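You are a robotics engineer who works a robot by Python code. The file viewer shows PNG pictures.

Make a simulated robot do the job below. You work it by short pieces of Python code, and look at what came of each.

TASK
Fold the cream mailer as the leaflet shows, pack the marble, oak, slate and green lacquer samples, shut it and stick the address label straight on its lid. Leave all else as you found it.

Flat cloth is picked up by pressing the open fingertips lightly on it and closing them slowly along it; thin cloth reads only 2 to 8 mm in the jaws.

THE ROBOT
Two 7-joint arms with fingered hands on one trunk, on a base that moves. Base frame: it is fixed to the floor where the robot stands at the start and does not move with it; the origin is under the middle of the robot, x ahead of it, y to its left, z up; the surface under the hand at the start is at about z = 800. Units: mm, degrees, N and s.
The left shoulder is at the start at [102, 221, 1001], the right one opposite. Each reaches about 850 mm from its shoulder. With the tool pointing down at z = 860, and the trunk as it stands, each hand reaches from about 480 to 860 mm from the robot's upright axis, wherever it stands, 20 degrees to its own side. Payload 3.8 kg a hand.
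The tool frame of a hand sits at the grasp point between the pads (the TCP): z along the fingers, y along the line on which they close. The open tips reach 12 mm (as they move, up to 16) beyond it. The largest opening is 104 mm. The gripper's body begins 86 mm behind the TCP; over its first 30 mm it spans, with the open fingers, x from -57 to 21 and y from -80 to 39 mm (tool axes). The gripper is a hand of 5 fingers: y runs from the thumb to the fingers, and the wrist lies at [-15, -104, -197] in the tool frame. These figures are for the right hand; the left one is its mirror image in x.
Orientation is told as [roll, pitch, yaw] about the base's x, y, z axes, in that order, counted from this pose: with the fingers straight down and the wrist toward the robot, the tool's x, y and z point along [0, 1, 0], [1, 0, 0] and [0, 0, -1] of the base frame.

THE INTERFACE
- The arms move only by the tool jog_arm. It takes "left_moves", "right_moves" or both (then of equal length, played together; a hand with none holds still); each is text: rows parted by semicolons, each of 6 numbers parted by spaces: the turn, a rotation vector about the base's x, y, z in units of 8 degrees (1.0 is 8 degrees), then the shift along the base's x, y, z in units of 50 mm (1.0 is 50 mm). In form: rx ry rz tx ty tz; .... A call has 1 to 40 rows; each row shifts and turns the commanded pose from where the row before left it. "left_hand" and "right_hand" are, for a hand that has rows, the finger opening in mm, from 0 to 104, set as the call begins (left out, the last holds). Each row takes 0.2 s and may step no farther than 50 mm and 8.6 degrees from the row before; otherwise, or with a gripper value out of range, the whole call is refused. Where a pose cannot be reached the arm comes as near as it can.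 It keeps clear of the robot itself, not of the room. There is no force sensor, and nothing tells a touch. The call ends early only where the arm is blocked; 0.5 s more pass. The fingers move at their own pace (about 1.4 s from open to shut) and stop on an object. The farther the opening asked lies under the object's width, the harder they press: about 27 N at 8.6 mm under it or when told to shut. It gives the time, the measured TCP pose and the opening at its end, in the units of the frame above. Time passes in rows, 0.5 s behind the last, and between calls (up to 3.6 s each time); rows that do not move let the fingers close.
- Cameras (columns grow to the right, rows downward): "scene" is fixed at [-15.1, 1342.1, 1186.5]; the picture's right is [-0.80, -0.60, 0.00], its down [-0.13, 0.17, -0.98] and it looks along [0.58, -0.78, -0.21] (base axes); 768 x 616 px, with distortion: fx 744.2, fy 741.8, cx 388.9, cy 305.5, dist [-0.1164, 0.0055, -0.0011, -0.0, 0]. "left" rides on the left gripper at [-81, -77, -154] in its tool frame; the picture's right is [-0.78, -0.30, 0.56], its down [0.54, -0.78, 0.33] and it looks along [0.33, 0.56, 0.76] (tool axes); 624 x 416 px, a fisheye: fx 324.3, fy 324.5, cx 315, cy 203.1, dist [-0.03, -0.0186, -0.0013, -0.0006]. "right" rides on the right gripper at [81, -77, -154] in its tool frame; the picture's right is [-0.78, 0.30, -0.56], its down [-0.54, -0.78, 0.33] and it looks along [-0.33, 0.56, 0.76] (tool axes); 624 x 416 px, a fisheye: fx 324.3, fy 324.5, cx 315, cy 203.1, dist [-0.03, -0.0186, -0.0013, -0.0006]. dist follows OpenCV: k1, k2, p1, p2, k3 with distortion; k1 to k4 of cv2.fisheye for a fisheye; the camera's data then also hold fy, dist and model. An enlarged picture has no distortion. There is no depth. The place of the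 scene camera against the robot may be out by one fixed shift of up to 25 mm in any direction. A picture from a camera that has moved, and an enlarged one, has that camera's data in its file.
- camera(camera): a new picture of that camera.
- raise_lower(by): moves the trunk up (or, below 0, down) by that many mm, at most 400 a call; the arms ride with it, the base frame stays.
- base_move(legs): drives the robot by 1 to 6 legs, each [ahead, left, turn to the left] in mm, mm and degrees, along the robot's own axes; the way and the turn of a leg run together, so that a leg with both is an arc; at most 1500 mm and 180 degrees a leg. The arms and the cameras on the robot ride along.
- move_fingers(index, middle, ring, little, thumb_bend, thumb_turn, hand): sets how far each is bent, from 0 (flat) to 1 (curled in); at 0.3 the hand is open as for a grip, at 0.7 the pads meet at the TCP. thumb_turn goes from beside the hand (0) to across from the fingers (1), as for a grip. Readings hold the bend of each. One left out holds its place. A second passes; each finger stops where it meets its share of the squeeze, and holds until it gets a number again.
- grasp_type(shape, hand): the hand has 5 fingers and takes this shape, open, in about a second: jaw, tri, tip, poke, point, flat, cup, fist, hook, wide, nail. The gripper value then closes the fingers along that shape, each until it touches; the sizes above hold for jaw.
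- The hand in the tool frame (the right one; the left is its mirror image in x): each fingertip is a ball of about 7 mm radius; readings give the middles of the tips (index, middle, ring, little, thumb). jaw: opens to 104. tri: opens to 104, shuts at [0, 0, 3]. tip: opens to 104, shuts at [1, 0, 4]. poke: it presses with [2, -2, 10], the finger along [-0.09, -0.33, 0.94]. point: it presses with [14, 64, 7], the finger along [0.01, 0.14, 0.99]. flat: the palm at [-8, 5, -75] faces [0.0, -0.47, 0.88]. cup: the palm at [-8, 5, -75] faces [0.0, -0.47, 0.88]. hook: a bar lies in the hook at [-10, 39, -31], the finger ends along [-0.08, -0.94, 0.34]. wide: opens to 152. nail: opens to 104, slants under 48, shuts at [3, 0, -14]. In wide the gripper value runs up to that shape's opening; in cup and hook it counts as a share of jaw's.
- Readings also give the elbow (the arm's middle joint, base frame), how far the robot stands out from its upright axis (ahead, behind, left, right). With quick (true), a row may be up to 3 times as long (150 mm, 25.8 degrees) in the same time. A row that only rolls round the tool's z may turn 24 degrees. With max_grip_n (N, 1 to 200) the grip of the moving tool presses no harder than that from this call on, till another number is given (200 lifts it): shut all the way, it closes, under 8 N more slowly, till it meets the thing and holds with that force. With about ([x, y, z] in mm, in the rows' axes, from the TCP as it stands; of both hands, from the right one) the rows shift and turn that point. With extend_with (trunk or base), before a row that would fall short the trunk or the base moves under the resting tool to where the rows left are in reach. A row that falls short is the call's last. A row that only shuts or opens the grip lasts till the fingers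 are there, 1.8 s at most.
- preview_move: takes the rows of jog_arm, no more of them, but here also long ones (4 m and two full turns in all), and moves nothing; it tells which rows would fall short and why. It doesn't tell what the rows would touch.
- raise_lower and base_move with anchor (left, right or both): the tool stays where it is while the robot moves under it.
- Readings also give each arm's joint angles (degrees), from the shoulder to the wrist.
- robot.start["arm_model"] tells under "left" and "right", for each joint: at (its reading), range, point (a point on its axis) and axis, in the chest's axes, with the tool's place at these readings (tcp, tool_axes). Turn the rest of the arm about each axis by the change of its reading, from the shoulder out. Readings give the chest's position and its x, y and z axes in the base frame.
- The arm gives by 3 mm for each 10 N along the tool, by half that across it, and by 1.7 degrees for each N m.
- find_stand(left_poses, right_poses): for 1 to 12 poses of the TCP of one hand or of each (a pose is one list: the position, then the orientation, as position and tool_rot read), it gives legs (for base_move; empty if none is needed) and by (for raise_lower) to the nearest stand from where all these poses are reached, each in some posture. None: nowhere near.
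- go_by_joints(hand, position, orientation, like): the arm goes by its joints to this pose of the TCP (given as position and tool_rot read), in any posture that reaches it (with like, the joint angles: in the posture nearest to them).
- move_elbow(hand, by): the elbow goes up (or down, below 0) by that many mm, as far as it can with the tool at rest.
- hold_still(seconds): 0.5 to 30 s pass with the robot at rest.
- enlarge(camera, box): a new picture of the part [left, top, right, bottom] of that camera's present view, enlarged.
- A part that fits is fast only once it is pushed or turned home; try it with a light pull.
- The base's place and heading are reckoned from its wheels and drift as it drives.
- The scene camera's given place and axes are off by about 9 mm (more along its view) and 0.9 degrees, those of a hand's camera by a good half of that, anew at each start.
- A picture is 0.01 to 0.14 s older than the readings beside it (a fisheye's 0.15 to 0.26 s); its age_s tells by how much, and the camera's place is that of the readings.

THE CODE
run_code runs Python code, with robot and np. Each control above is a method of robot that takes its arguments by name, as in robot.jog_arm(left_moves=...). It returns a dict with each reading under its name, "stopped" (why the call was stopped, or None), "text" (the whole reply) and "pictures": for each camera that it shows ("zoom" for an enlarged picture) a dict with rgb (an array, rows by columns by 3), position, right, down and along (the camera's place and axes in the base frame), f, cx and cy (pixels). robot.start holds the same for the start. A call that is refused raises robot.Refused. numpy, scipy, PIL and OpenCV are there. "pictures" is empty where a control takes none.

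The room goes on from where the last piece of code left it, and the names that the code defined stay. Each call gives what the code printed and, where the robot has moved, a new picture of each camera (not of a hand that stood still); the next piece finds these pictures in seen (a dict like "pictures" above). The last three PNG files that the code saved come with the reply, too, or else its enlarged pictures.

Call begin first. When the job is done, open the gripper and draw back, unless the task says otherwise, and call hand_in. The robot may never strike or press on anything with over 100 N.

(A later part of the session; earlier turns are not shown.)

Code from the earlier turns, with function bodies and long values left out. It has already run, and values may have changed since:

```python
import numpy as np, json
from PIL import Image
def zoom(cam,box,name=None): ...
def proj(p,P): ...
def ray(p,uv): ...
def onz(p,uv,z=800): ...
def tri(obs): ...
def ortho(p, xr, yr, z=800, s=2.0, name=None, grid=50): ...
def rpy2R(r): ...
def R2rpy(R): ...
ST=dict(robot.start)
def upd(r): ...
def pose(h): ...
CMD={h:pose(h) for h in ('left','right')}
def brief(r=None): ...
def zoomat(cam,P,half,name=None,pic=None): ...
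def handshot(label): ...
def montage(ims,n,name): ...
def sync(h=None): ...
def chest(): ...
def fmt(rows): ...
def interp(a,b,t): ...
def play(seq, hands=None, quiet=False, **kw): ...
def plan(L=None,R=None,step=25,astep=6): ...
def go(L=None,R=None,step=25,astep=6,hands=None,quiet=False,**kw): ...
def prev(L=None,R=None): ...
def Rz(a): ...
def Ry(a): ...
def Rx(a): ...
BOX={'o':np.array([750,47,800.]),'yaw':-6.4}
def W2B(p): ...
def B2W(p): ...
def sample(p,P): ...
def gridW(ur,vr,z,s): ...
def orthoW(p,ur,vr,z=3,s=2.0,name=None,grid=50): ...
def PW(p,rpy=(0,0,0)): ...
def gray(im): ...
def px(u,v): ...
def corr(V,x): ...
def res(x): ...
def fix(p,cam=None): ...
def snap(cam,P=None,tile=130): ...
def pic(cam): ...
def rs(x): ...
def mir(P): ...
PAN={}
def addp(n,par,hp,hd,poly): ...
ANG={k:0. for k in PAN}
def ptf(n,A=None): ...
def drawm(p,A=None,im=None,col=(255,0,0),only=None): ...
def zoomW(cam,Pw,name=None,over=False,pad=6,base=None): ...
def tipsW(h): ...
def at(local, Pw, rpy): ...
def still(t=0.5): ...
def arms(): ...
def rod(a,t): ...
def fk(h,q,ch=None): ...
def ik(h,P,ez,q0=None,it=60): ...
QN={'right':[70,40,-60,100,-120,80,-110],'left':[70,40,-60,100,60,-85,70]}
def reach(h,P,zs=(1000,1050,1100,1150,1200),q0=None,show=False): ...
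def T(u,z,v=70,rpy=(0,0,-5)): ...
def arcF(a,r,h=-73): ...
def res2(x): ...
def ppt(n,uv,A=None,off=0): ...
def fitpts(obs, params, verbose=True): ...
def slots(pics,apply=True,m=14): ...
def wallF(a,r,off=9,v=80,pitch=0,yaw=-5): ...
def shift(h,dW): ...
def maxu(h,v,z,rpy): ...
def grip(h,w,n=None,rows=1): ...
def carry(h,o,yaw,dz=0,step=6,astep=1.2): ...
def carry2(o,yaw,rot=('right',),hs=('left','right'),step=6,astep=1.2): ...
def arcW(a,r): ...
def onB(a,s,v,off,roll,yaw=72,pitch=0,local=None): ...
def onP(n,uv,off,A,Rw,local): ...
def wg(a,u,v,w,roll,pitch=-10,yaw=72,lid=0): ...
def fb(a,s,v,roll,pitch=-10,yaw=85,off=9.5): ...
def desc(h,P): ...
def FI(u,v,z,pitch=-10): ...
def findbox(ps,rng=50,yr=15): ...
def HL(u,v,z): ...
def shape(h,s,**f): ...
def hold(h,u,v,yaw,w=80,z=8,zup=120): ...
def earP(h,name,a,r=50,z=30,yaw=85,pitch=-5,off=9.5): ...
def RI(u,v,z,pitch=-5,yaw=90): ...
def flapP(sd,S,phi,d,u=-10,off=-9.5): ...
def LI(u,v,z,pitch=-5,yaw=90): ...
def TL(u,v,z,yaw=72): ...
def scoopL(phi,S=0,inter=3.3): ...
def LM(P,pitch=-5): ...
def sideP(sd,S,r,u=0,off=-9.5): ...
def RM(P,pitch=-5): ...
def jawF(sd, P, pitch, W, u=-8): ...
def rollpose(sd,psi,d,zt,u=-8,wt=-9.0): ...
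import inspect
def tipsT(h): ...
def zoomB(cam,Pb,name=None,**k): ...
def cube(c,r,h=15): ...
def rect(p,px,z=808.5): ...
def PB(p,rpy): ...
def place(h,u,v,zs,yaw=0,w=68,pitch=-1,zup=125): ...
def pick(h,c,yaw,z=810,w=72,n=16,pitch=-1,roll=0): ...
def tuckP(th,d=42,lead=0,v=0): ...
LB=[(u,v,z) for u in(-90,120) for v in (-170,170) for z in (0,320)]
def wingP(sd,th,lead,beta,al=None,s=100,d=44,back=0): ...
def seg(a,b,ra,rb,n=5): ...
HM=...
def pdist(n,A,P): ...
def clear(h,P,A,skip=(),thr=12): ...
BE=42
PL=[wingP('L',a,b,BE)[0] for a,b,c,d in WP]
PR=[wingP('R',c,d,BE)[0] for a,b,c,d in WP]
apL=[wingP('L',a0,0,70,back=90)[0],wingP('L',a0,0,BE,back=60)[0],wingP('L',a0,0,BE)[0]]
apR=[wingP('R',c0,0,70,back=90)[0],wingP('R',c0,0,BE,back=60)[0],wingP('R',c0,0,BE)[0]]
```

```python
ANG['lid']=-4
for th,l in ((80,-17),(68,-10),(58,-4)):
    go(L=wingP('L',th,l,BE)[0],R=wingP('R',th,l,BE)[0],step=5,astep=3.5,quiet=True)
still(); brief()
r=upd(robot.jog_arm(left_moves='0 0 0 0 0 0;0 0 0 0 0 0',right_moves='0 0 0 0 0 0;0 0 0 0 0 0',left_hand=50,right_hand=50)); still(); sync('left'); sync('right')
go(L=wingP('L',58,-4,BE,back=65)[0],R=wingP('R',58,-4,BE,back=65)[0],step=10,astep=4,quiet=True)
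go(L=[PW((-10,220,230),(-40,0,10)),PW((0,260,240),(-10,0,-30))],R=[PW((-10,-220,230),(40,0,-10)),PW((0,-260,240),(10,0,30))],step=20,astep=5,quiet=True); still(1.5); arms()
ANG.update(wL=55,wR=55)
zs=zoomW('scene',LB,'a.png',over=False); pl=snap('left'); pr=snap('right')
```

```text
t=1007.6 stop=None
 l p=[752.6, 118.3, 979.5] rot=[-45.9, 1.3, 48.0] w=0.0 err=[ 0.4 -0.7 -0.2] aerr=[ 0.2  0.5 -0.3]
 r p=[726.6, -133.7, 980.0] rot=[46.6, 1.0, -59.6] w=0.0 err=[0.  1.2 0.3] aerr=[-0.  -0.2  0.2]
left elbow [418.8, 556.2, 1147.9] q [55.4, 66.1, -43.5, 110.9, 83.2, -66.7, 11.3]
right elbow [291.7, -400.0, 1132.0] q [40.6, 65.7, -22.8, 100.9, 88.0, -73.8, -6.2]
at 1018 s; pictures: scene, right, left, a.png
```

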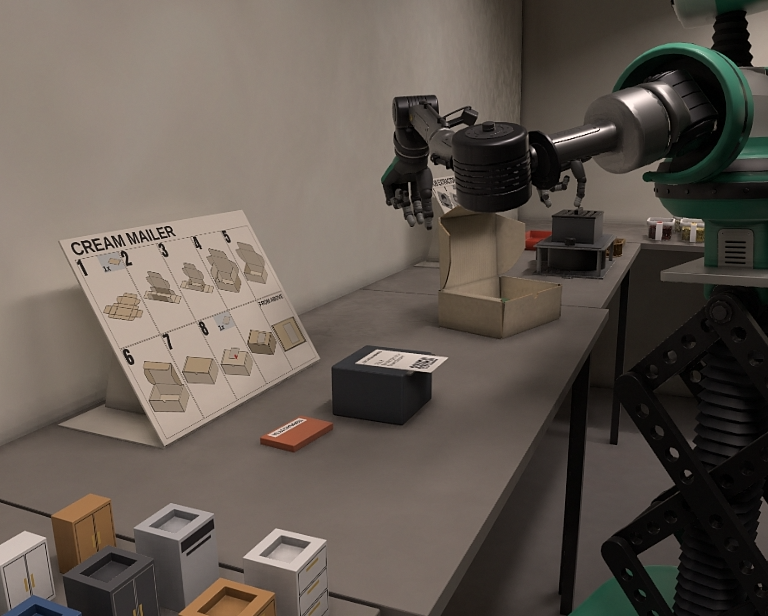

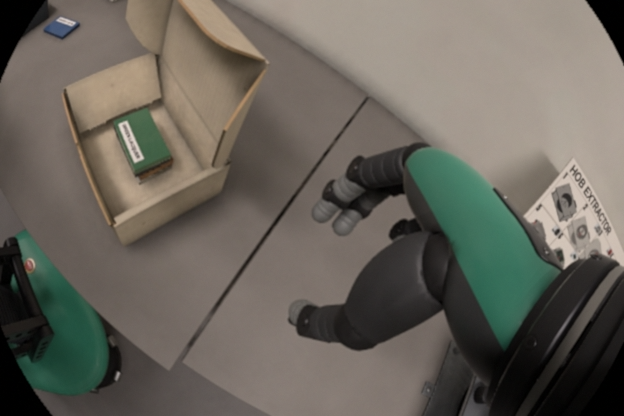

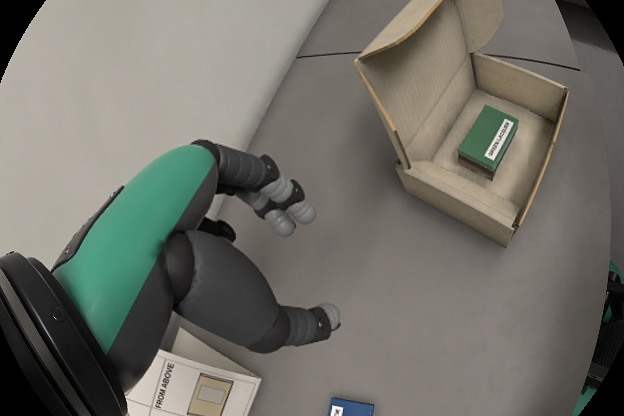

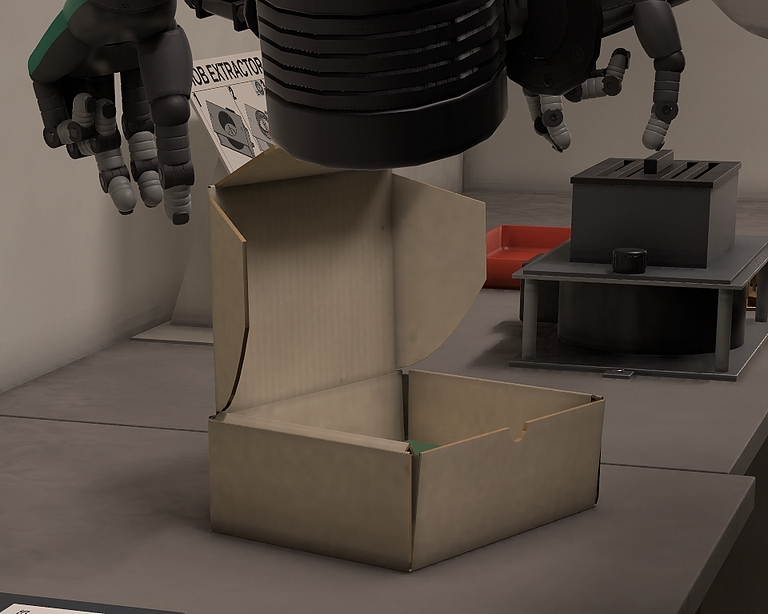

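```python
obs=[(zs,(411,572),'floor',(-78,113.5),-1.5),(zs,(597,507),'floor',(-78,-113.5),-1.5),(zs,(212,532),'floor',(78,114),-1.5),
     (zs,(420,455),'F',(-152,111)),(zs,(605,400),'F',(-152,-111)),
     (zs,(211,187),'lid',(301.5,103)),(zs,(244,240),'wL',(272,168)),(zs,(485,203),'wR',(272,-168)),(zs,(247,332),'wL',(218,168)),
     (pl,(357,60),'lid',(301.5,103)),(pl,(394,132),'wL',(272,168)),(pl,(506,246),'floor',(-78,113.5),-1.5),(pl,(568,90),'F',(-152,-111)),
     (pr,(224,129),'wR',(272,-168)),(pr,(267,62),'lid',(301.5,-103)),(pr,(124,245),'floor',(-78,-113.5),-1.5),(pr,(63,93),'F',(-152,111))]
fitpts(obs,['F','B','lid','wL','wR','pose']); print(BOX)
zl=zoomW('left',[(u,v,z) for u in(-80,100) for v in (-110,140) for z in (0,100)],'b.png',over=True)
zr=zoomW('right',[(u,v,z) for u in(-80,100) for v in (110,-140) for z in (0,100)],'c.png',over=True)
Image.fromarray(drawm(zs)).save('a.png')
```

```text
{'F': 86.4, 'B': 86.7, 'lid': 0.2, 'wL': 55.6, 'wR': 61.8} pose [-6.6  0.4 -0.1] res [1.2 0.7 0.4 1.1 0.8 1.4 1.6 0.9 2.2 3.1 0.6 2.3 0.5 0.3 3.4 2.7 1.5]
{'o': array([694.4845324 ,  -2.99851271, 800.        ]), 'yaw': np.float64(-5.8479748127148214)}
at 1018 s; pictures: b.png, c.png, a.png
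```

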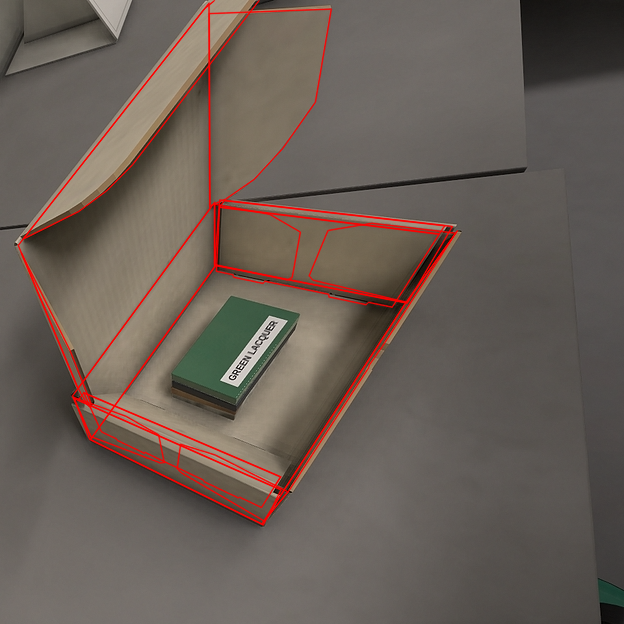

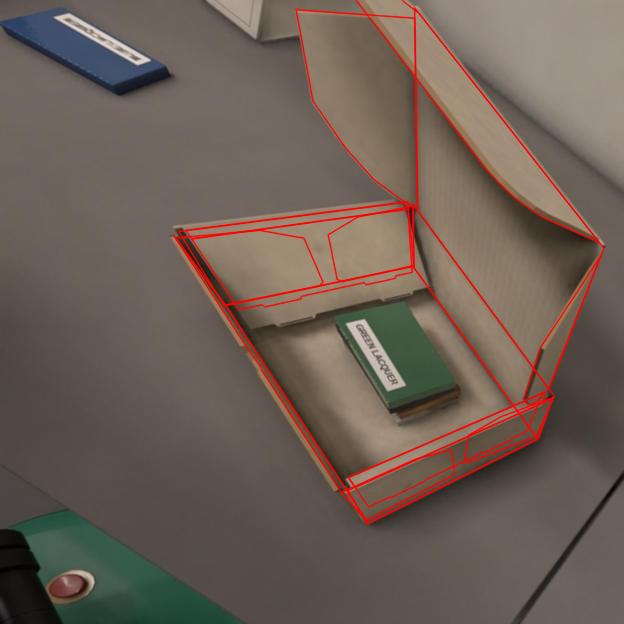

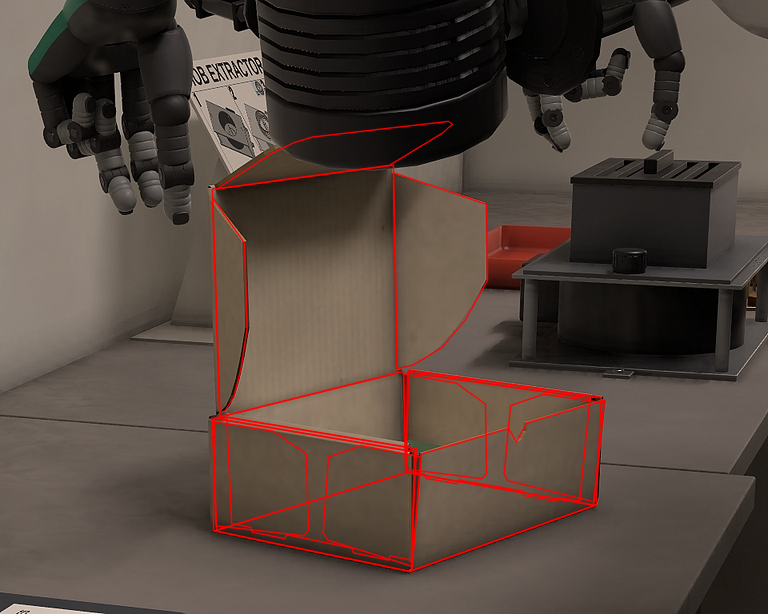

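```python
z1=zoomW('left',[(u,v,z) for u in(-85,-55) for v in (80,120) for z in (40,85)],'a.png',over=False)
z2=zoomW('right',[(u,v,z) for u in(-80,80) for v in (70,115) for z in (0,85)],'b.png',over=False)
z3=zoomW('scene',[(u,v,z) for u in(-85,-60) for v in (95,120) for z in (60,85)],'c.png',over=False)
```

```text
at 1018 s; pictures: a.png, b.png, c.png
```

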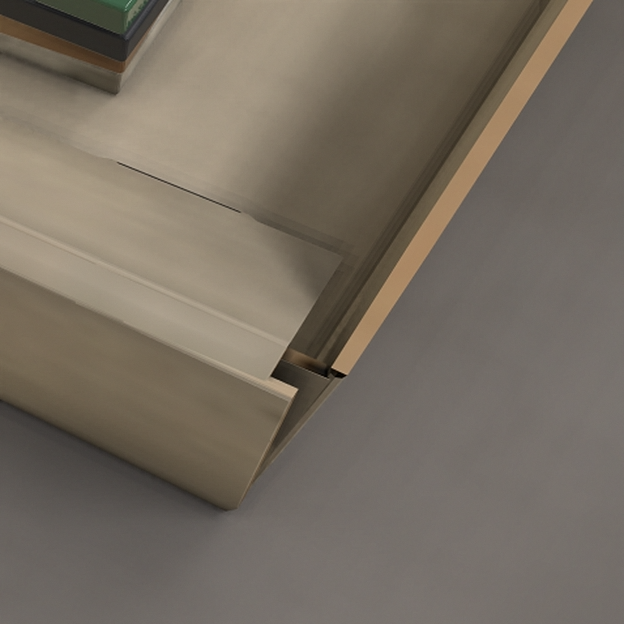

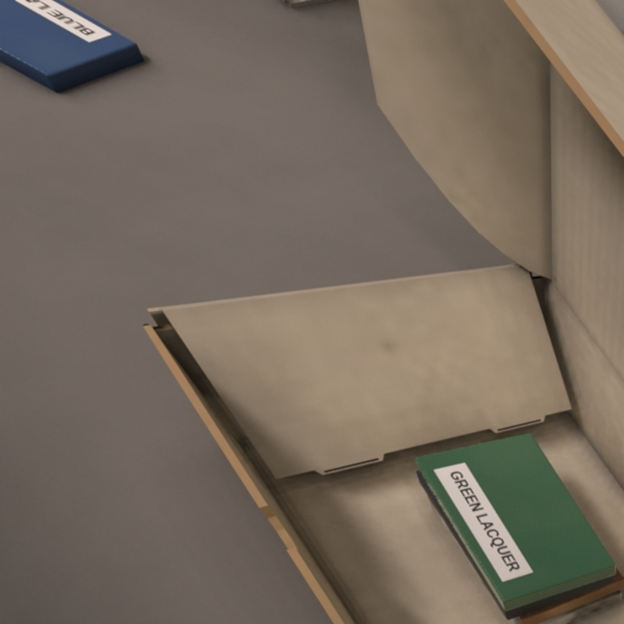

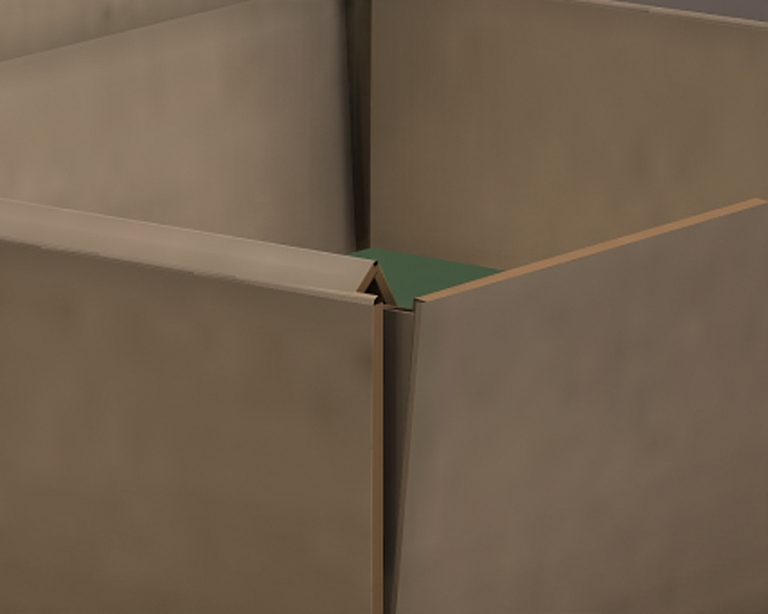

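```python
ANG.update(SL=88,pL=52,iL=85)
obs=[(z2,(278,478),'iL',(-71,269)),(z2,(571,410),'iL',(71,269)),(z2,(161,309),'pL',(-74,197)),(z3,(376,265),'pL',(-74,197)),(z3,(377,301),'SL',(-78,189)),(z1,(343,257),'iL',(-71,269)),(z1,(297,391),'SL',(-78,189))]
fitpts(obs,['SL','pL','iL']); print(np.round(ppt('iL',(0,272)),1))
z4=zoomW('left',[(u,v,z) for u in(-70,70) for v in (-95,-112) for z in (0,10)],'a.png',over=False)
z5=zoomW('right',[(u,v,z) for u in(-85,-55) for v in (-90,-120) for z in (55,85)],'b.png',over=False)
z6=zoomW('scene',[(u,v,z) for u in(-85,-60) for v in (-95,-120) for z in (60,85)],'c.png',over=False)
```

```text
{'SL': 86.4, 'pL': 68.3, 'iL': 77.9} pose  res [0.4 2.2 2.1 0.8 0.6 1.2 1.5]
[ 0.  65.1 21.2]
at 1018 s; pictures: a.png, b.png, c.png
```

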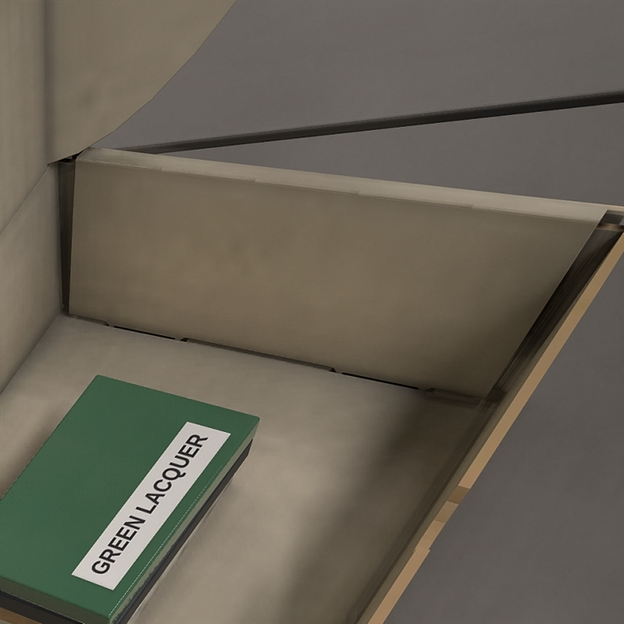

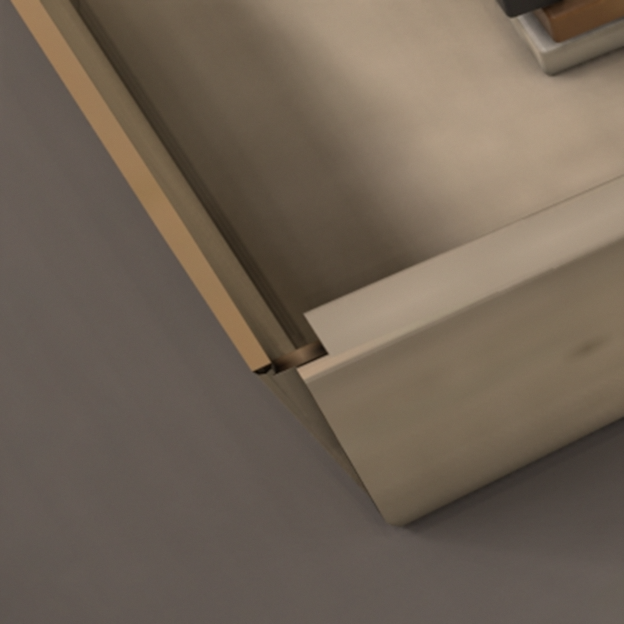

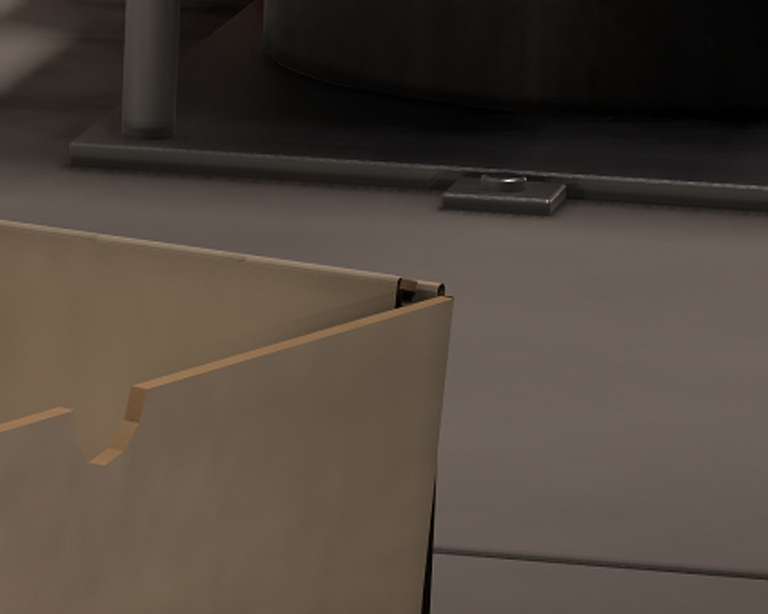

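```python
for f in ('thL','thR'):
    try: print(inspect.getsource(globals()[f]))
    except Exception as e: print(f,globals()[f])
sync('right'); sync('left')
go(R=PW((-110,-160,210),(0,-20,80)),step=20,astep=6,quiet=True); still()
upd(robot.move_fingers(hand='right',index=1,middle=1,ring=1,little=1,thumb_bend=0.3,thumb_turn=1)); still(1.0)
for tb in (0.6,0.8,1.0):
    upd(robot.move_fingers(hand='right',thumb_bend=tb)); still(1.2); print(tb,ST['right_fingertips'],ST['right_bend'])
    p,Rm=pose('right'); z=zoomB('scene',[p+Rm@np.array([x,y,z]) for x in (-40,20) for y in (-70,50) for z in (-130,20)],'t%d.png'%(tb*10))
```

```text
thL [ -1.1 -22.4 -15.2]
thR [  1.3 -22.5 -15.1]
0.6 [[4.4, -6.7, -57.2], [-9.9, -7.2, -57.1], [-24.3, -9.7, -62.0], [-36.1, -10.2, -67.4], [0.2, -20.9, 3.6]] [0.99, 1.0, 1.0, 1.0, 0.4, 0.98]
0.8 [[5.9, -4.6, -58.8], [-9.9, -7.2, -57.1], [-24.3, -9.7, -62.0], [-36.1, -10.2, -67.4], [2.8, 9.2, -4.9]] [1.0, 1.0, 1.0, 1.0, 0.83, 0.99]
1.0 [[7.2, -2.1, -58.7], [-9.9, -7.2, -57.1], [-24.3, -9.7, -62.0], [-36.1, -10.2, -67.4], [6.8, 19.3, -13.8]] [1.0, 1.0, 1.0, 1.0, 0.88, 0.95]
at 1030 s; pictures: scene, right, t6.png, t8.png, t10.png
```

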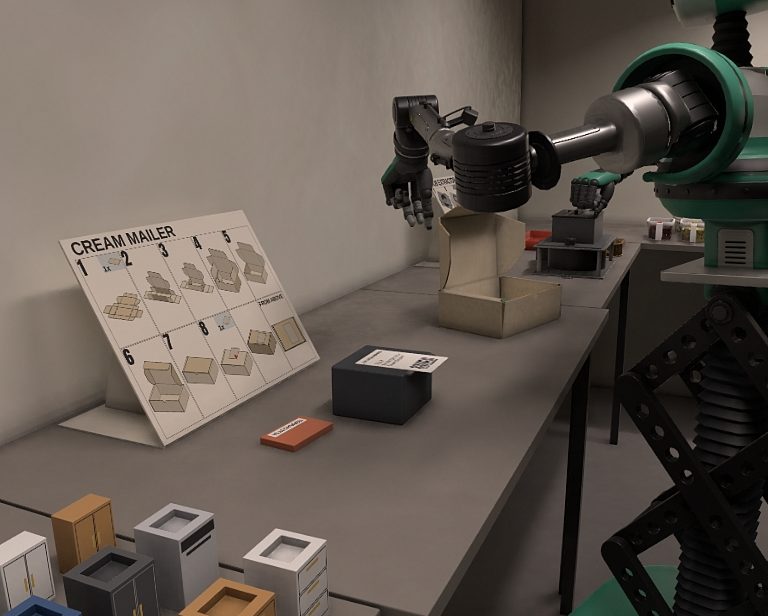

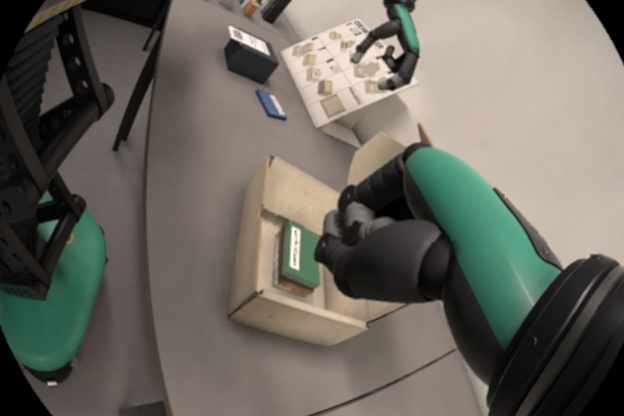

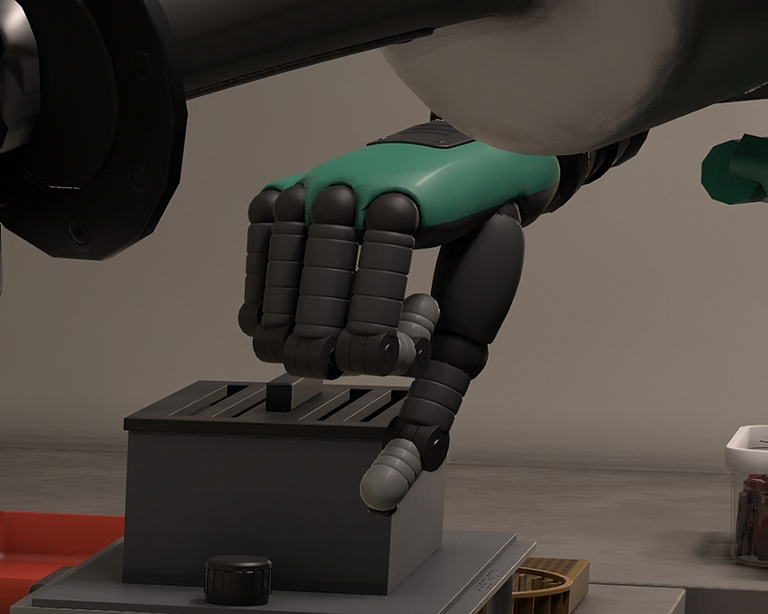

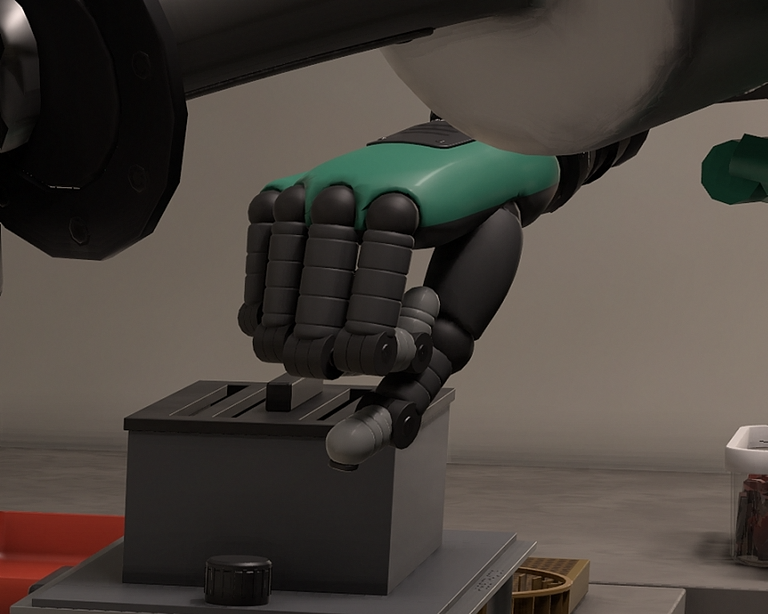

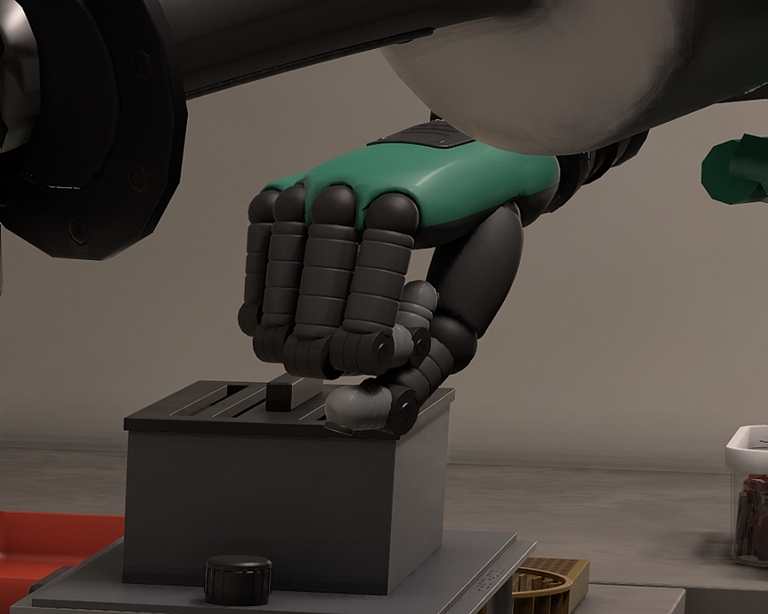

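```python
upd(robot.move_fingers(hand='right',thumb_bend=0.8)); still(1.0); print(ST['right_fingertips'][4])
for n,c in dict(tabF=[(z1,(241,212)),(z2,(322,474))],tabF2=[(z1,(118,162)),(z2,(381,461))],corner=[(z1,(343,257)),(z2,(278,478))]).items():
    X,r=tri(c); print(n,np.round(B2W(X),1),r)
print([np.round(B2W(onz(z2,q,839)),1) for q in [(416,459),(533,433),(614,568),(505,608)]])
print('floor corner check',np.round(B2W(onz(z1,(233,510),800)),1))
```

```text
[4.5, 10.3, -6.6]
tabF [-54.2  64.9  21.1] [0.6, 0.6]
tabF2 [-29.8  64.5  20.6] [0.3, 0.3]
corner [-71.7  66.6  23.3] [0.5, 0.5]
[array([-18.6,  45.8,  39. ]), array([37.4, 43.9, 39. ]), array([ 30.9, -47.5,  39. ]), array([-23.5, -47.2,  39. ])]
floor corner check [-78.8 113.8   0. ]
at 1032 s; pictures: scene, right
```

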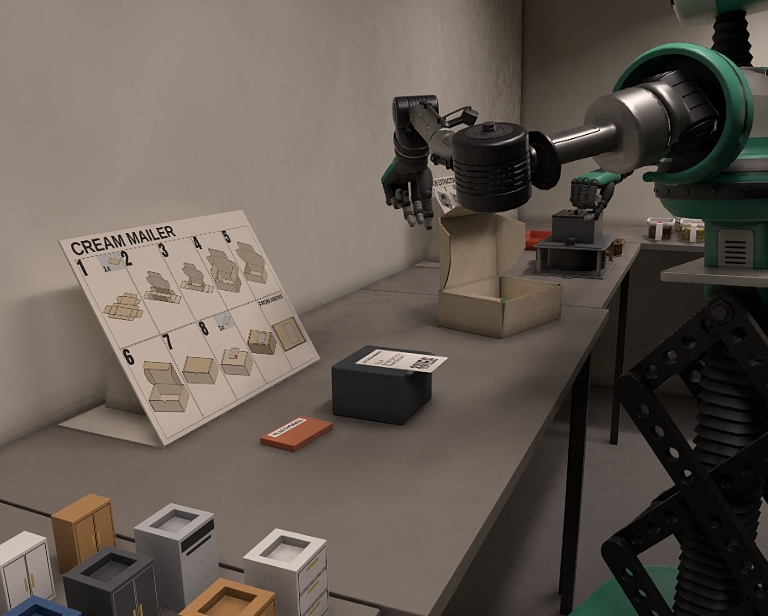

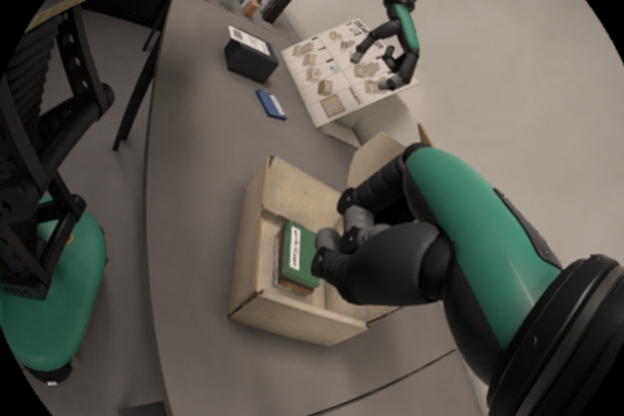

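```python
sync('left'); sync('right')
go(R=PW((-60,-230,200),(0,0,40)),L=PW((-20,300,150),(0,0,10)),step=20,astep=6,quiet=True); still()
upd(robot.move_fingers(hand='left',index=0.5,middle=1,ring=1,little=1,thumb_bend=0.0,thumb_turn=0.2)); still(1.5)
ZZ=[]
for b in (0.74,0.8):
    upd(robot.move_fingers(hand='left',index=b)); still(1.5); print(b,ST['left_fingertips'],ST['left_bend'])
    p,Rm=pose('left'); ZZ.append(zoomB('scene',[p+Rm@np.array([x,y,z]) for x in (-40,40) for y in (-70,50) for z in (-130,20)],'t%d.png'%(b*100)))
Image.fromarray(snap('left')['rgb']).save('l.png')
```

```text
0.74 [[-5.6, -2.8, -2.1], [9.8, -7.3, -57.5], [24.5, -10.4, -62.9], [35.6, -9.8, -66.5], [-97.4, -58.9, -64.8]] [0.74, 1.0, 1.0, 1.0, 0.0, 0.26]
0.8 [[-4.1, -11.4, -13.6], [9.8, -7.3, -57.5], [24.5, -10.4, -62.9], [35.6, -9.8, -66.5], [-97.4, -58.9, -64.8]] [0.8, 1.0, 1.0, 1.0, 0.0, 0.26]
at 1043 s; pictures: scene, right, left, t74.png, t80.png, l.png
```

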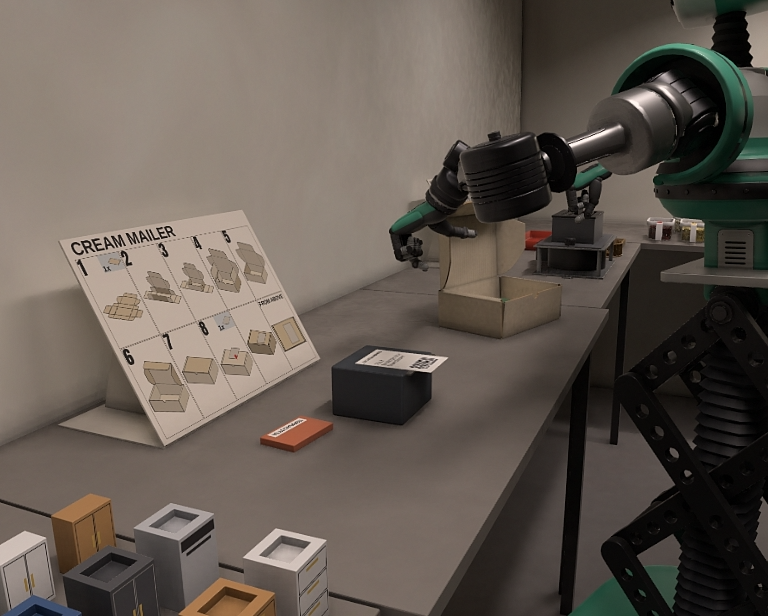

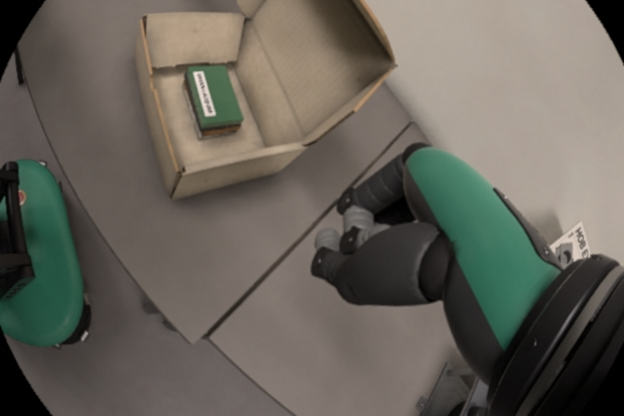

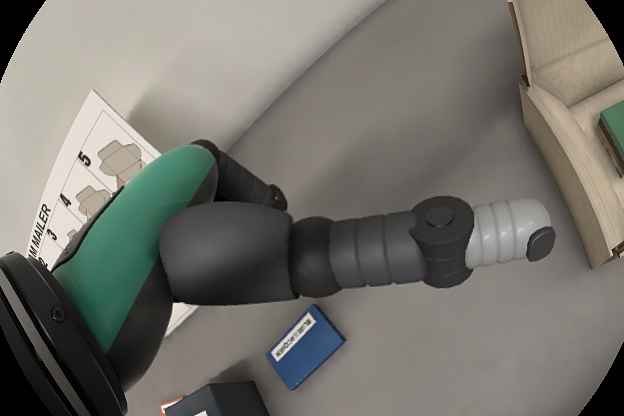

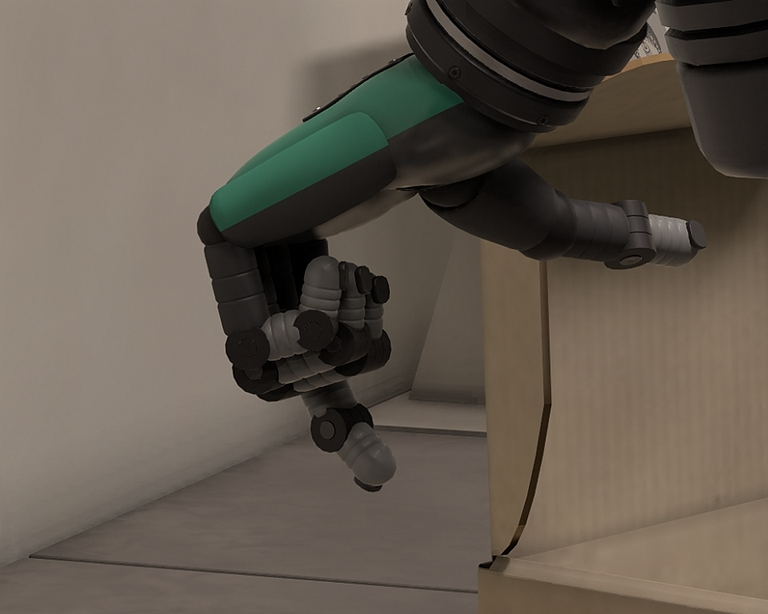

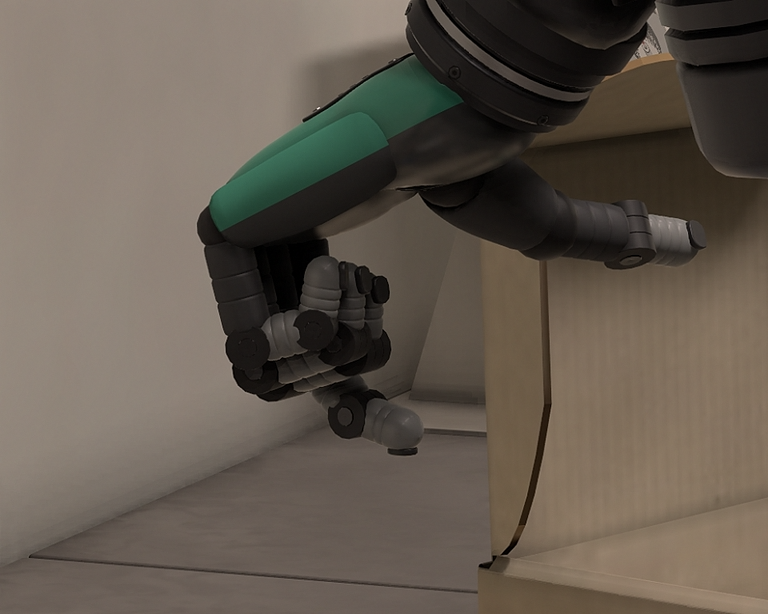

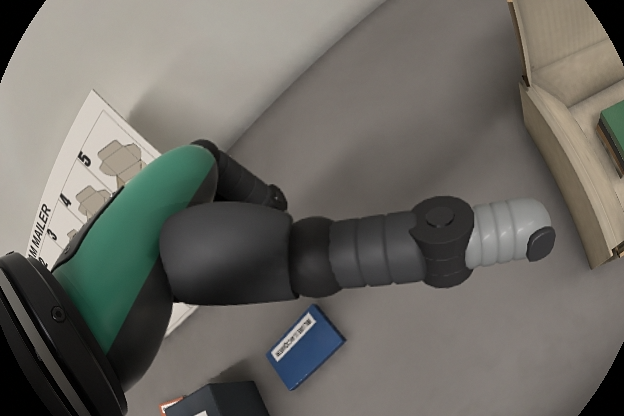

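```python
ANG.update(SL=86.4,pL=50,iL=97.5); print(np.round(ppt('iL',(-54,272)),1))
FM={'thumb':seg((4,10,-6),(3,-8,-15),7.5,9)+seg((3,-8,-15),(1,-26,-46),9,12)+seg((1,-26,-46),(0,-40,-95),14,19),
    'fist':sum([seg((x,25,-82),(x,28,-36-e),11,10)+seg((x,28,-36-e),(x,3,-38-e),10,9)+seg((x,3,-38-e),(x+2,-7,-58-e),9,8) for x,e in ((8,0),(-10,0),(-27,4),(-44,10))],[]),
    'palm':HM['palm'],'wrist':seg((-15,-65,-140),(-15,-104,-197),37,42),'cam':HM['cam']}
def clear2(h,P,A,M,pans=('F','B','lid','tuck','SL','SR','pL','pR','iL','wL','wR'),thr=10):
    mx=np.array([1 if h=='right' else -1,1,1]); out={}
    for k,S in M.items():
        for c,r in S:
            Pw=B2W(P[0]+P[1]@(c*mx)); ds={n:pdist(n,A,Pw)-r for n in pans}
            ds['stack']=np.linalg.norm(np.maximum(np.abs(Pw-[7,-1,21])-[30,47,18],0))-r
            for n,dd in ds.items():
                if dd<thr: out[k+'-'+n]=min(out.get(k+'-'+n,99),round(dd,1))
    return {k:float(v) for k,v in out.items()}
TT=np.array([4.3,10.2,-6.3])
for rpy in ((0,-23,100),(0,-27,100),(0,-27,110),(-8,-27,100),(0,-30,115)):
    for p in ((-60,48,12),(-62,68,12)):
        print(rpy,p,clear2('right',at(TT,p,rpy),ANG,FM))
    reach('right',at(TT,(-62,68,12),rpy),q0=QN['left'])
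```

```text
[-54.   67.8  22.3]
(0, -23, 100) (-60, 48, 12) {'thumb-F': 8.9, 'thumb-stack': 9.0, 'fist-F': 3.8, 'fist-stack': -5.0, 'palm-F': 9.4, 'wrist-pR': 3.9, 'wrist-SR': 8.5, 'wrist-wR': -5.1}
(0, -23, 100) (-62, 68, 12) {'thumb-F': 6.9, 'thumb-iL': 3.7, 'fist-F': 1.8, 'fist-iL': -3.3, 'fist-stack': -0.3, 'palm-F': 7.6, 'wrist-wR': 5.0}
r  1000:j2/46 1050:j5/41 1100:j5/17 1150:j5/-12 1200:j5/-48
(0, -27, 100) (-60, 48, 12) {'thumb-F': 8.9, 'thumb-stack': 7.5, 'fist-F': 4.2, 'fist-stack': -6.3, 'palm-F': 9.4, 'wrist-SR': -3.9, 'wrist-pR': -7.9, 'wrist-wR': -4.5}
(0, -27, 100) (-62, 68, 12) {'thumb-F': 6.9, 'thumb-iL': 4.0, 'thumb-stack': 9.3, 'fist-F': 2.2, 'fist-iL': -1.3, 'fist-stack': -2.4, 'palm-F': 7.6, 'wrist-pR': 0.6, 'wrist-SR': 4.2, 'wrist-wR': 1.7}
r  1000:j2/46 1050:j5/34 1100:j5/8 1150:j5/-23 1200:j5/-61
(0, -27, 110) (-60, 48, 12) {'thumb-F': 8.9, 'thumb-stack': -1.7, 'fist-F': 4.0, 'fist-stack': -7.5, 'wrist-pR': -3.3, 'wrist-SR': -0.2, 'wrist-wR': -29.9, 'cam-F': -1.6, 'cam-SR': -2.6, 'cam-pR': -1.6}
(0, -27, 110) (-62, 68, 12) {'thumb-F': 6.9, 'thumb-iL': 3.5, 'thumb-stack': -0.3, 'fist-F': 2.0, 'fist-iL': -4.3, 'fist-stack': -0.2, 'wrist-pR': 5.2, 'wrist-SR': 8.6, 'wrist-wR': -12.9, 'cam-F': -1.7, 'cam-SR': 3.6, 'cam-pR': 1.0}
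r  1000:j6/34 1050:j5/35 1100:j5/8 1150:j5/-23 1200:j5/-82
(-8, -27, 100) (-60, 48, 12) {'thumb-F': 7.4, 'fist-F': -0.5, 'fist-stack': -0.2, 'palm-F': -0.6, 'wrist-SR': -4.9, 'wrist-pR': -8.7}
(-8, -27, 100) (-62, 68, 12) {'thumb-F': 5.4, 'thumb-iL': 4.1, 'fist-F': -2.5, 'fist-iL': 0.8, 'fist-stack': 1.7, 'palm-F': -2.1, 'wrist-F': 9.3, 'wrist-SR': 3.3, 'wrist-pR': -0.6}
r  1000:j2/51 1050:j5/34 1100:j5/7 1150:j5/-25 1200:j5/-62
(0, -30, 115) (-60, 48, 12) {'thumb-F': 8.9, 'thumb-stack': -8.3, 'fist-F': 4.7, 'fist-stack': -8.7, 'wrist-pR': -10.3, 'wrist-SR': -6.4, 'wrist-wR': -37.6, 'wrist-lid': 3.6, 'cam-F': -2.9, 'cam-SR': -9.5, 'cam-pR': -9.5}
(0, -30, 115) (-62, 68, 12) {'thumb-F': 6.9, 'thumb-iL': 3.5, 'thumb-stack': -7.2, 'fist-F': 2.7, 'fist-iL': -5.5, 'fist-stack': -0.6, 'wrist-SR': 1.0, 'wrist-pR': -2.2, 'wrist-lid': 2.5, 'wrist-wR': -19.0, 'cam-F': -5.5, 'cam-SR': -6.5, 'cam-pR': -10.0}
r  1000:j6/24 1050:j5/32 1100:j5/1 1150:j5/-38 1200:x8
at 1043 s; pictures: none, as the robot has not moved
```

```python
import itertools,time
def mkM(M):
    C=np.array([c for k in M for c,r in M[k]]); Rr=np.array([r for k in M for c,r in M[k]]); K=[k for k in M for c,r in M[k]]; return C,Rr,K
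def polyd(poly,q):
    a=poly; b=np.roll(poly,-1,0); e=b-a; w=q[:,None,:]-a[None]; t=np.clip((w*e).sum(-1)/(e*e).sum(-1),0,1)
    dd=np.linalg.norm(w-t[...,None]*e,axis=-1).min(1)
    c=((a[:,1]>q[:,None,1])!=(b[:,1]>q[:,None,1]))&(q[:,None,0]<(e[:,0]*(q[:,None,1]-a[:,1])/(e[:,1]+1e-12)+a[:,0]))
    return np.where(c.sum(1)%2==1,0,dd)
def fastclear(Pw,Rr,TF,stack=(7,-1,21)):
    D={n:np.hypot(polyd(PAN[n]['poly'][:,:2],((Pw-t)@Rm)[:,:2]),((Pw-t)@Rm)[:,2]-1.5)-1.5-Rr for n,(Rm,t) in TF.items()}
    D['stack']=np.linalg.norm(np.maximum(np.abs(Pw-stack)-[30,47,18],0),axis=1)-Rr
    return D
ANG.update(SL=86.4,pL=50,iL=95)
print(np.round(ppt('iL',(-54,272)),1))
TF={n:ptf(n) for n in ('F','B','lid','tuck','SL','SR','pL','pR','iL','wL','wR')}
TH={0.7:((0,-8,3),(0,-19,-15),(0,-32,-48)),0.75:((2,2,-1),(1,-13,-15),(0,-29,-47)),0.8:((4,10,-6),(3,-8,-15),(1,-26,-46))}
res=[]; t0=time.time()
for tb,(a,b,c) in TH.items():
    M=dict(FM); M['thumb']=seg(a,b,7.5,9)[2:]+seg(b,c,9,12)+seg(c,(0,-40,-95),14,19); C,Rr,K=mkM(M); C=C-np.array(a)
    for ut,yaw,pitch,roll in itertools.product((-63,-20,-10),range(10,111,10),range(-45,-9,5),range(-40,21,10)):
        R=rpy2R((roll,pitch,yaw)); Q=C@R.T
        if Q[:3,2].min()<1.5: continue
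        mn=min(min(v.min() for v in fastclear(Q+np.array([ut,vv,12.]),Rr,TF).values()) for vv in (69,54))
        res.append((mn,tb,ut,yaw,pitch,roll))
res.sort(reverse=True); print(time.time()-t0)
for r in res[:15]: print(np.round(r,2))
```

```text
[-54.   65.2  24.3]
26.36137819290161
[ -1.12   0.7  -63.    90.   -30.    10.  ]
[ -1.28   0.7  -63.    80.   -30.    10.  ]
[ -1.56   0.7  -63.    70.   -25.    20.  ]
[ -1.63   0.7  -63.    90.   -30.     0.  ]
[ -2.13   0.75 -63.    80.   -25.    10.  ]
[ -2.33   0.75 -63.    90.   -25.     0.  ]
[ -2.83   0.7  -63.    80.   -25.    10.  ]
[ -2.93   0.7  -63.    60.   -20.    20.  ]
[ -3.2   0.7 -63.   90.  -25.    0. ]
[ -3.53   0.7  -63.   100.   -30.     0.  ]
[ -3.82   0.75 -20.    30.   -15.    10.  ]
[ -3.86   0.75 -63.   100.   -25.     0.  ]
[ -4.25   0.75 -63.   100.   -30.     0.  ]
[ -4.38   0.7  -63.   100.   -25.     0.  ]
[ -4.5   0.7 -20.   20.  -20.   20. ]
at 1043 s; pictures: none, as the robot has not moved
```

```python
res=[]; t0=time.time()
for tb,(a,b,c) in TH.items():
    M=dict(FM); M['thumb']=seg(a,b,7.5,9)[2:]+seg(b,c,9,12)+seg(c,(0,-40,-95),14,19); C,Rr,K=mkM(M); C=C-np.array(a)
    for ut,yaw,pitch,roll in itertools.product((-15,-5,8),range(40,101,10),range(-45,-14,5),range(-20,21,10)):
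        R=rpy2R((roll,pitch,yaw)); Q=C@R.T
        if Q[:3,2].min()<1.5: continue
        mn=min(min(v.min() for v in fastclear(Q+np.array([ut,vv,12.]),Rr,TF,stack=(7,-42,21)).values()) for vv in (69,54))
        res.append((mn,tb,ut,yaw,pitch,roll))
res.sort(reverse=True); print(time.time()-t0)
for r in res[:15]: print(np.round(r,2))
```

```text
9.994988441467285
[  0.45   0.7    8.    40.   -20.    20.  ]
[  0.12   0.7    8.    40.   -25.    10.  ]
[  0.12   0.7   -5.    40.   -25.    10.  ]
[ -0.15   0.7  -15.    50.   -25.    10.  ]
[ -0.36   0.7   -5.    50.   -25.    10.  ]
[ -0.63   0.7   -5.    40.   -20.    20.  ]
[ -0.63   0.7  -15.    40.   -20.    20.  ]
[ -0.66   0.7    8.    50.   -25.    10.  ]
[ -0.83   0.7    8.    50.   -30.     0.  ]
[ -0.84   0.7  -15.    50.   -20.    20.  ]
[ -1.36   0.7    8.    50.   -20.    20.  ]
[ -1.36   0.7   -5.    50.   -20.    20.  ]
[ -1.42   0.7  -15.    40.   -25.    20.  ]
[ -1.43   0.7  -15.    60.   -25.    10.  ]
[ -1.44   0.7    8.    40.   -15.    20.  ]
at 1043 s; pictures: none, as the robot has not moved
```

```python
def detail(Q,p,Rr,K,stack):
    D=fastclear(Q+np.array(p,float),Rr,TF,stack=stack); out={}
    for n,v in D.items():
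        for k,dd in zip(K,v):
            if dd<8: out[k+'-'+n]=min(out.get(k+'-'+n,99),round(float(dd),1))
    return out
a,b,c=TH[0.7]; M=dict(FM); M['thumb']=seg(a,b,7.5,9)[2:]+seg(b,c,9,12)+seg(c,(0,-40,-95),14,19); C,Rr,K=mkM(M); C=C-np.array(a)
print(detail(C@rpy2R((10,-25,50)).T,(-5,69,12),Rr,K,(7,-42,21)))
IX={0.74:((5.6,-2.8,-2.1),(6,12,-16),(7,29,-37)),0.77:((5,-7.5,-7.5),(5.5,9.5,-17),(7,28.5,-36.5)),0.8:((4,-11.4,-13.6),(5,7,-18),(7,28,-36))}
mx=np.array([-1,1,1]); res=[]
def hookM(ib):
    a,b,c=IX[ib]
    M={'idx':seg(a,b,7.5,9)[2:]+seg(b,c,9,10)+seg(c,(8,25,-82),10,11),'fist':FM['fist'][15:],'palm':FM['palm'],'wrist':FM['wrist'],'cam':FM['cam'],'thumb':seg((5,-42,-98),(45,-50,-78),18,13)+seg((45,-50,-78),(97,-59,-65),11,8)}
    C,Rr,K=mkM(M); return (C-np.array(a))*mx,Rr,K
for st in ((7,-1,21),(7,-45,21)):
  res=[]
  for ib in IX:
    C,Rr,K=hookM(ib)
    for ut,yaw,pitch,roll in itertools.product((-63,-17,-5),range(-120,-39,10),range(-10,31,8),range(-20,21,10)):
        Q=C@rpy2R((roll,pitch,yaw)).T
        if (Q[:,2]+12-Rr).min()<3: continue
        mn=min(min(v.min() for v in fastclear(Q+np.array([ut,vv,12.]),Rr,TF,stack=st).values()) for vv in (69,54))
        res.append((mn,ib,ut,yaw,pitch,roll))
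  res.sort(reverse=True)
  for r in res[:8]:
    C,Rr,K=hookM(r[1]); print(np.round(r,2),detail(C@rpy2R((r[5],r[4],r[3])).T,(r[2],69,12),Rr,K,st))
```

```text
{'thumb-iL': 0.8, 'fist-iL': -0.1}
[  1.39   0.77 -63.   -70.    -2.    10.  ] {'idx-F': 4.1, 'palm-F': 1.6, 'thumb-F': 5.7, 'thumb-pL': 7.6, 'idx-iL': 1.4, 'fist-iL': 3.6, 'thumb-iL': 7.6, 'fist-stack': 2.4}
[  0.81   0.74 -63.   -70.     6.    10.  ] {'idx-F': 5.4, 'palm-F': 4.0, 'idx-iL': 0.8, 'fist-iL': 6.8, 'fist-stack': 3.2}
[  0.72   0.74 -63.   -50.    14.    20.  ] {'palm-F': 5.3, 'idx-iL': 0.7, 'fist-stack': 1.3}
[  0.55   0.77 -63.   -50.     6.    20.  ] {'palm-F': 1.0, 'idx-iL': 1.0, 'fist-iL': 4.9, 'fist-stack': 1.6}
[  0.52   0.74 -63.   -90.     6.     0.  ] {'idx-F': 3.7, 'palm-F': 7.1, 'thumb-F': 7.7, 'thumb-pL': 5.7, 'idx-iL': 0.7, 'thumb-iL': 5.7, 'fist-stack': 0.5}
[ 3.0e-02  7.7e-01 -6.3e+01 -7.0e+01 -1.0e+01  1.0e+01] {'idx-F': 1.3, 'palm-F': 1.6, 'thumb-F': 2.2, 'thumb-SL': 5.1, 'thumb-pL': 4.0, 'idx-iL': 0.3, 'fist-iL': 0.0, 'thumb-iL': 4.0, 'fist-stack': 8.0}
[ -0.42   0.74 -63.   -50.     6.    20.  ] {'idx-F': 7.4, 'fist-F': 5.0, 'palm-F': 2.5, 'idx-iL': -0.4, 'fist-iL': 6.6, 'fist-stack': 6.9}
[ -0.48   0.74 -63.   -60.     6.    10.  ] {'idx-iL': -0.5, 'fist-iL': 3.6, 'fist-stack': 3.6}
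[  3.87   0.77 -63.   -70.    22.     0.  ] {'thumb-F': 7.8, 'idx-iL': 3.9, 'fist-iL': 4.5}
[  3.75   0.77 -63.   -80.    14.     0.  ] {'idx-F': 6.4, 'thumb-F': 6.4, 'idx-iL': 3.7, 'fist-iL': 7.2}
[  3.56   0.77 -63.   -70.    22.    10.  ] {'idx-F': 7.2, 'palm-F': 4.0, 'idx-iL': 4.4}
[  3.51   0.77 -63.   -60.    22.    10.  ] {'thumb-F': 7.8, 'idx-iL': 3.5, 'fist-iL': 5.9}
[  3.32   0.77 -63.   -70.    14.    10.  ] {'idx-F': 7.2, 'palm-F': 3.3, 'idx-iL': 3.3, 'fist-iL': 7.8}
[  3.28   0.77 -63.   -50.    22.    20.  ] {'palm-F': 4.3, 'thumb-F': 6.8, 'idx-iL': 3.3, 'fist-iL': 7.5}
[  2.96   0.74 -63.   -80.    22.     0.  ] {'idx-F': 6.6, 'idx-iL': 3.0}
[  2.83   0.74 -63.   -60.    30.    10.  ] {'idx-iL': 2.8}
at 1043 s; pictures: none, as the robot has not moved
```

```python
upd(robot.move_fingers(hand='left',index=0.76)); still(1.5); TI=np.array(ST['left_fingertips'][0]); print(TI)
sync('left'); sync('right')
HR=(10,2,-68)
wp=[at(TI,(-60,170,150),(5,0,-45)),at(TI,(-62,50,125),HR),at(TI,(-62,50,45),HR)]
print(prev(L=wp+[at(TI,(-63,69,12),HR),at(TI,(-60,45,85),(10,28,-68))])[:80])
go(R=PW((-40,-170,170),(0,-10,60)),step=20,quiet=True)
go(L=wp[:2],step=18,astep=5,quiet=True); still(); sync('left')
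go(L=wp[2],step=8); still(); arms(); print(np.round(tipsW('left')[0],1))
FB=[(u,v,z) for u in(-80,10) for v in (20,115) for z in (0,85)]
zoomW('right',FB,'a.png',over=True); zoomW('left',FB,'b.png',over=False);
```

```text
[-6.1 -6.1 -6.6]
PREV 12 every row is in reach
left fingertips at the last pose, as now bent (base frame): [[640.0, 48.0, 885.0], [653.0, 27.0, 933.0], [666.0, 30.0, 941.0], [677.0, 30.0, 946.0], [535.0, 46.0, 946.0]]
every row is in reach
left fingertips at the last pose, as now bent (base frame)
t=1053.5 stop=None
 l p=[644.6, 47.8, 839.8] rot=[9.8, 1.7, -74.0] w=106.4 err=[-1.8 -1.6  0.5] aerr=[-0.3  0.1 -0.1]
 r p=[636.3, -167.0, 970.7] rot=[0.1, -9.9, 54.0] w=38.4 err=[-1.1  1.   0.7] aerr=[-0.   0.1 -0.1]
left elbow [473.7, 441.8, 1056.6] q [50.0, 36.7, -71.9, 107.8, 46.5, -54.8, -3.3]
right elbow [259.3, -391.3, 1098.9] q [20.8, 63.5, -17.9, 114.1, 92.1, -60.6, -34.9]
[-63.6  48.3  45.5]
at 1054 s; pictures: scene, right, left, a.png, b.png
```

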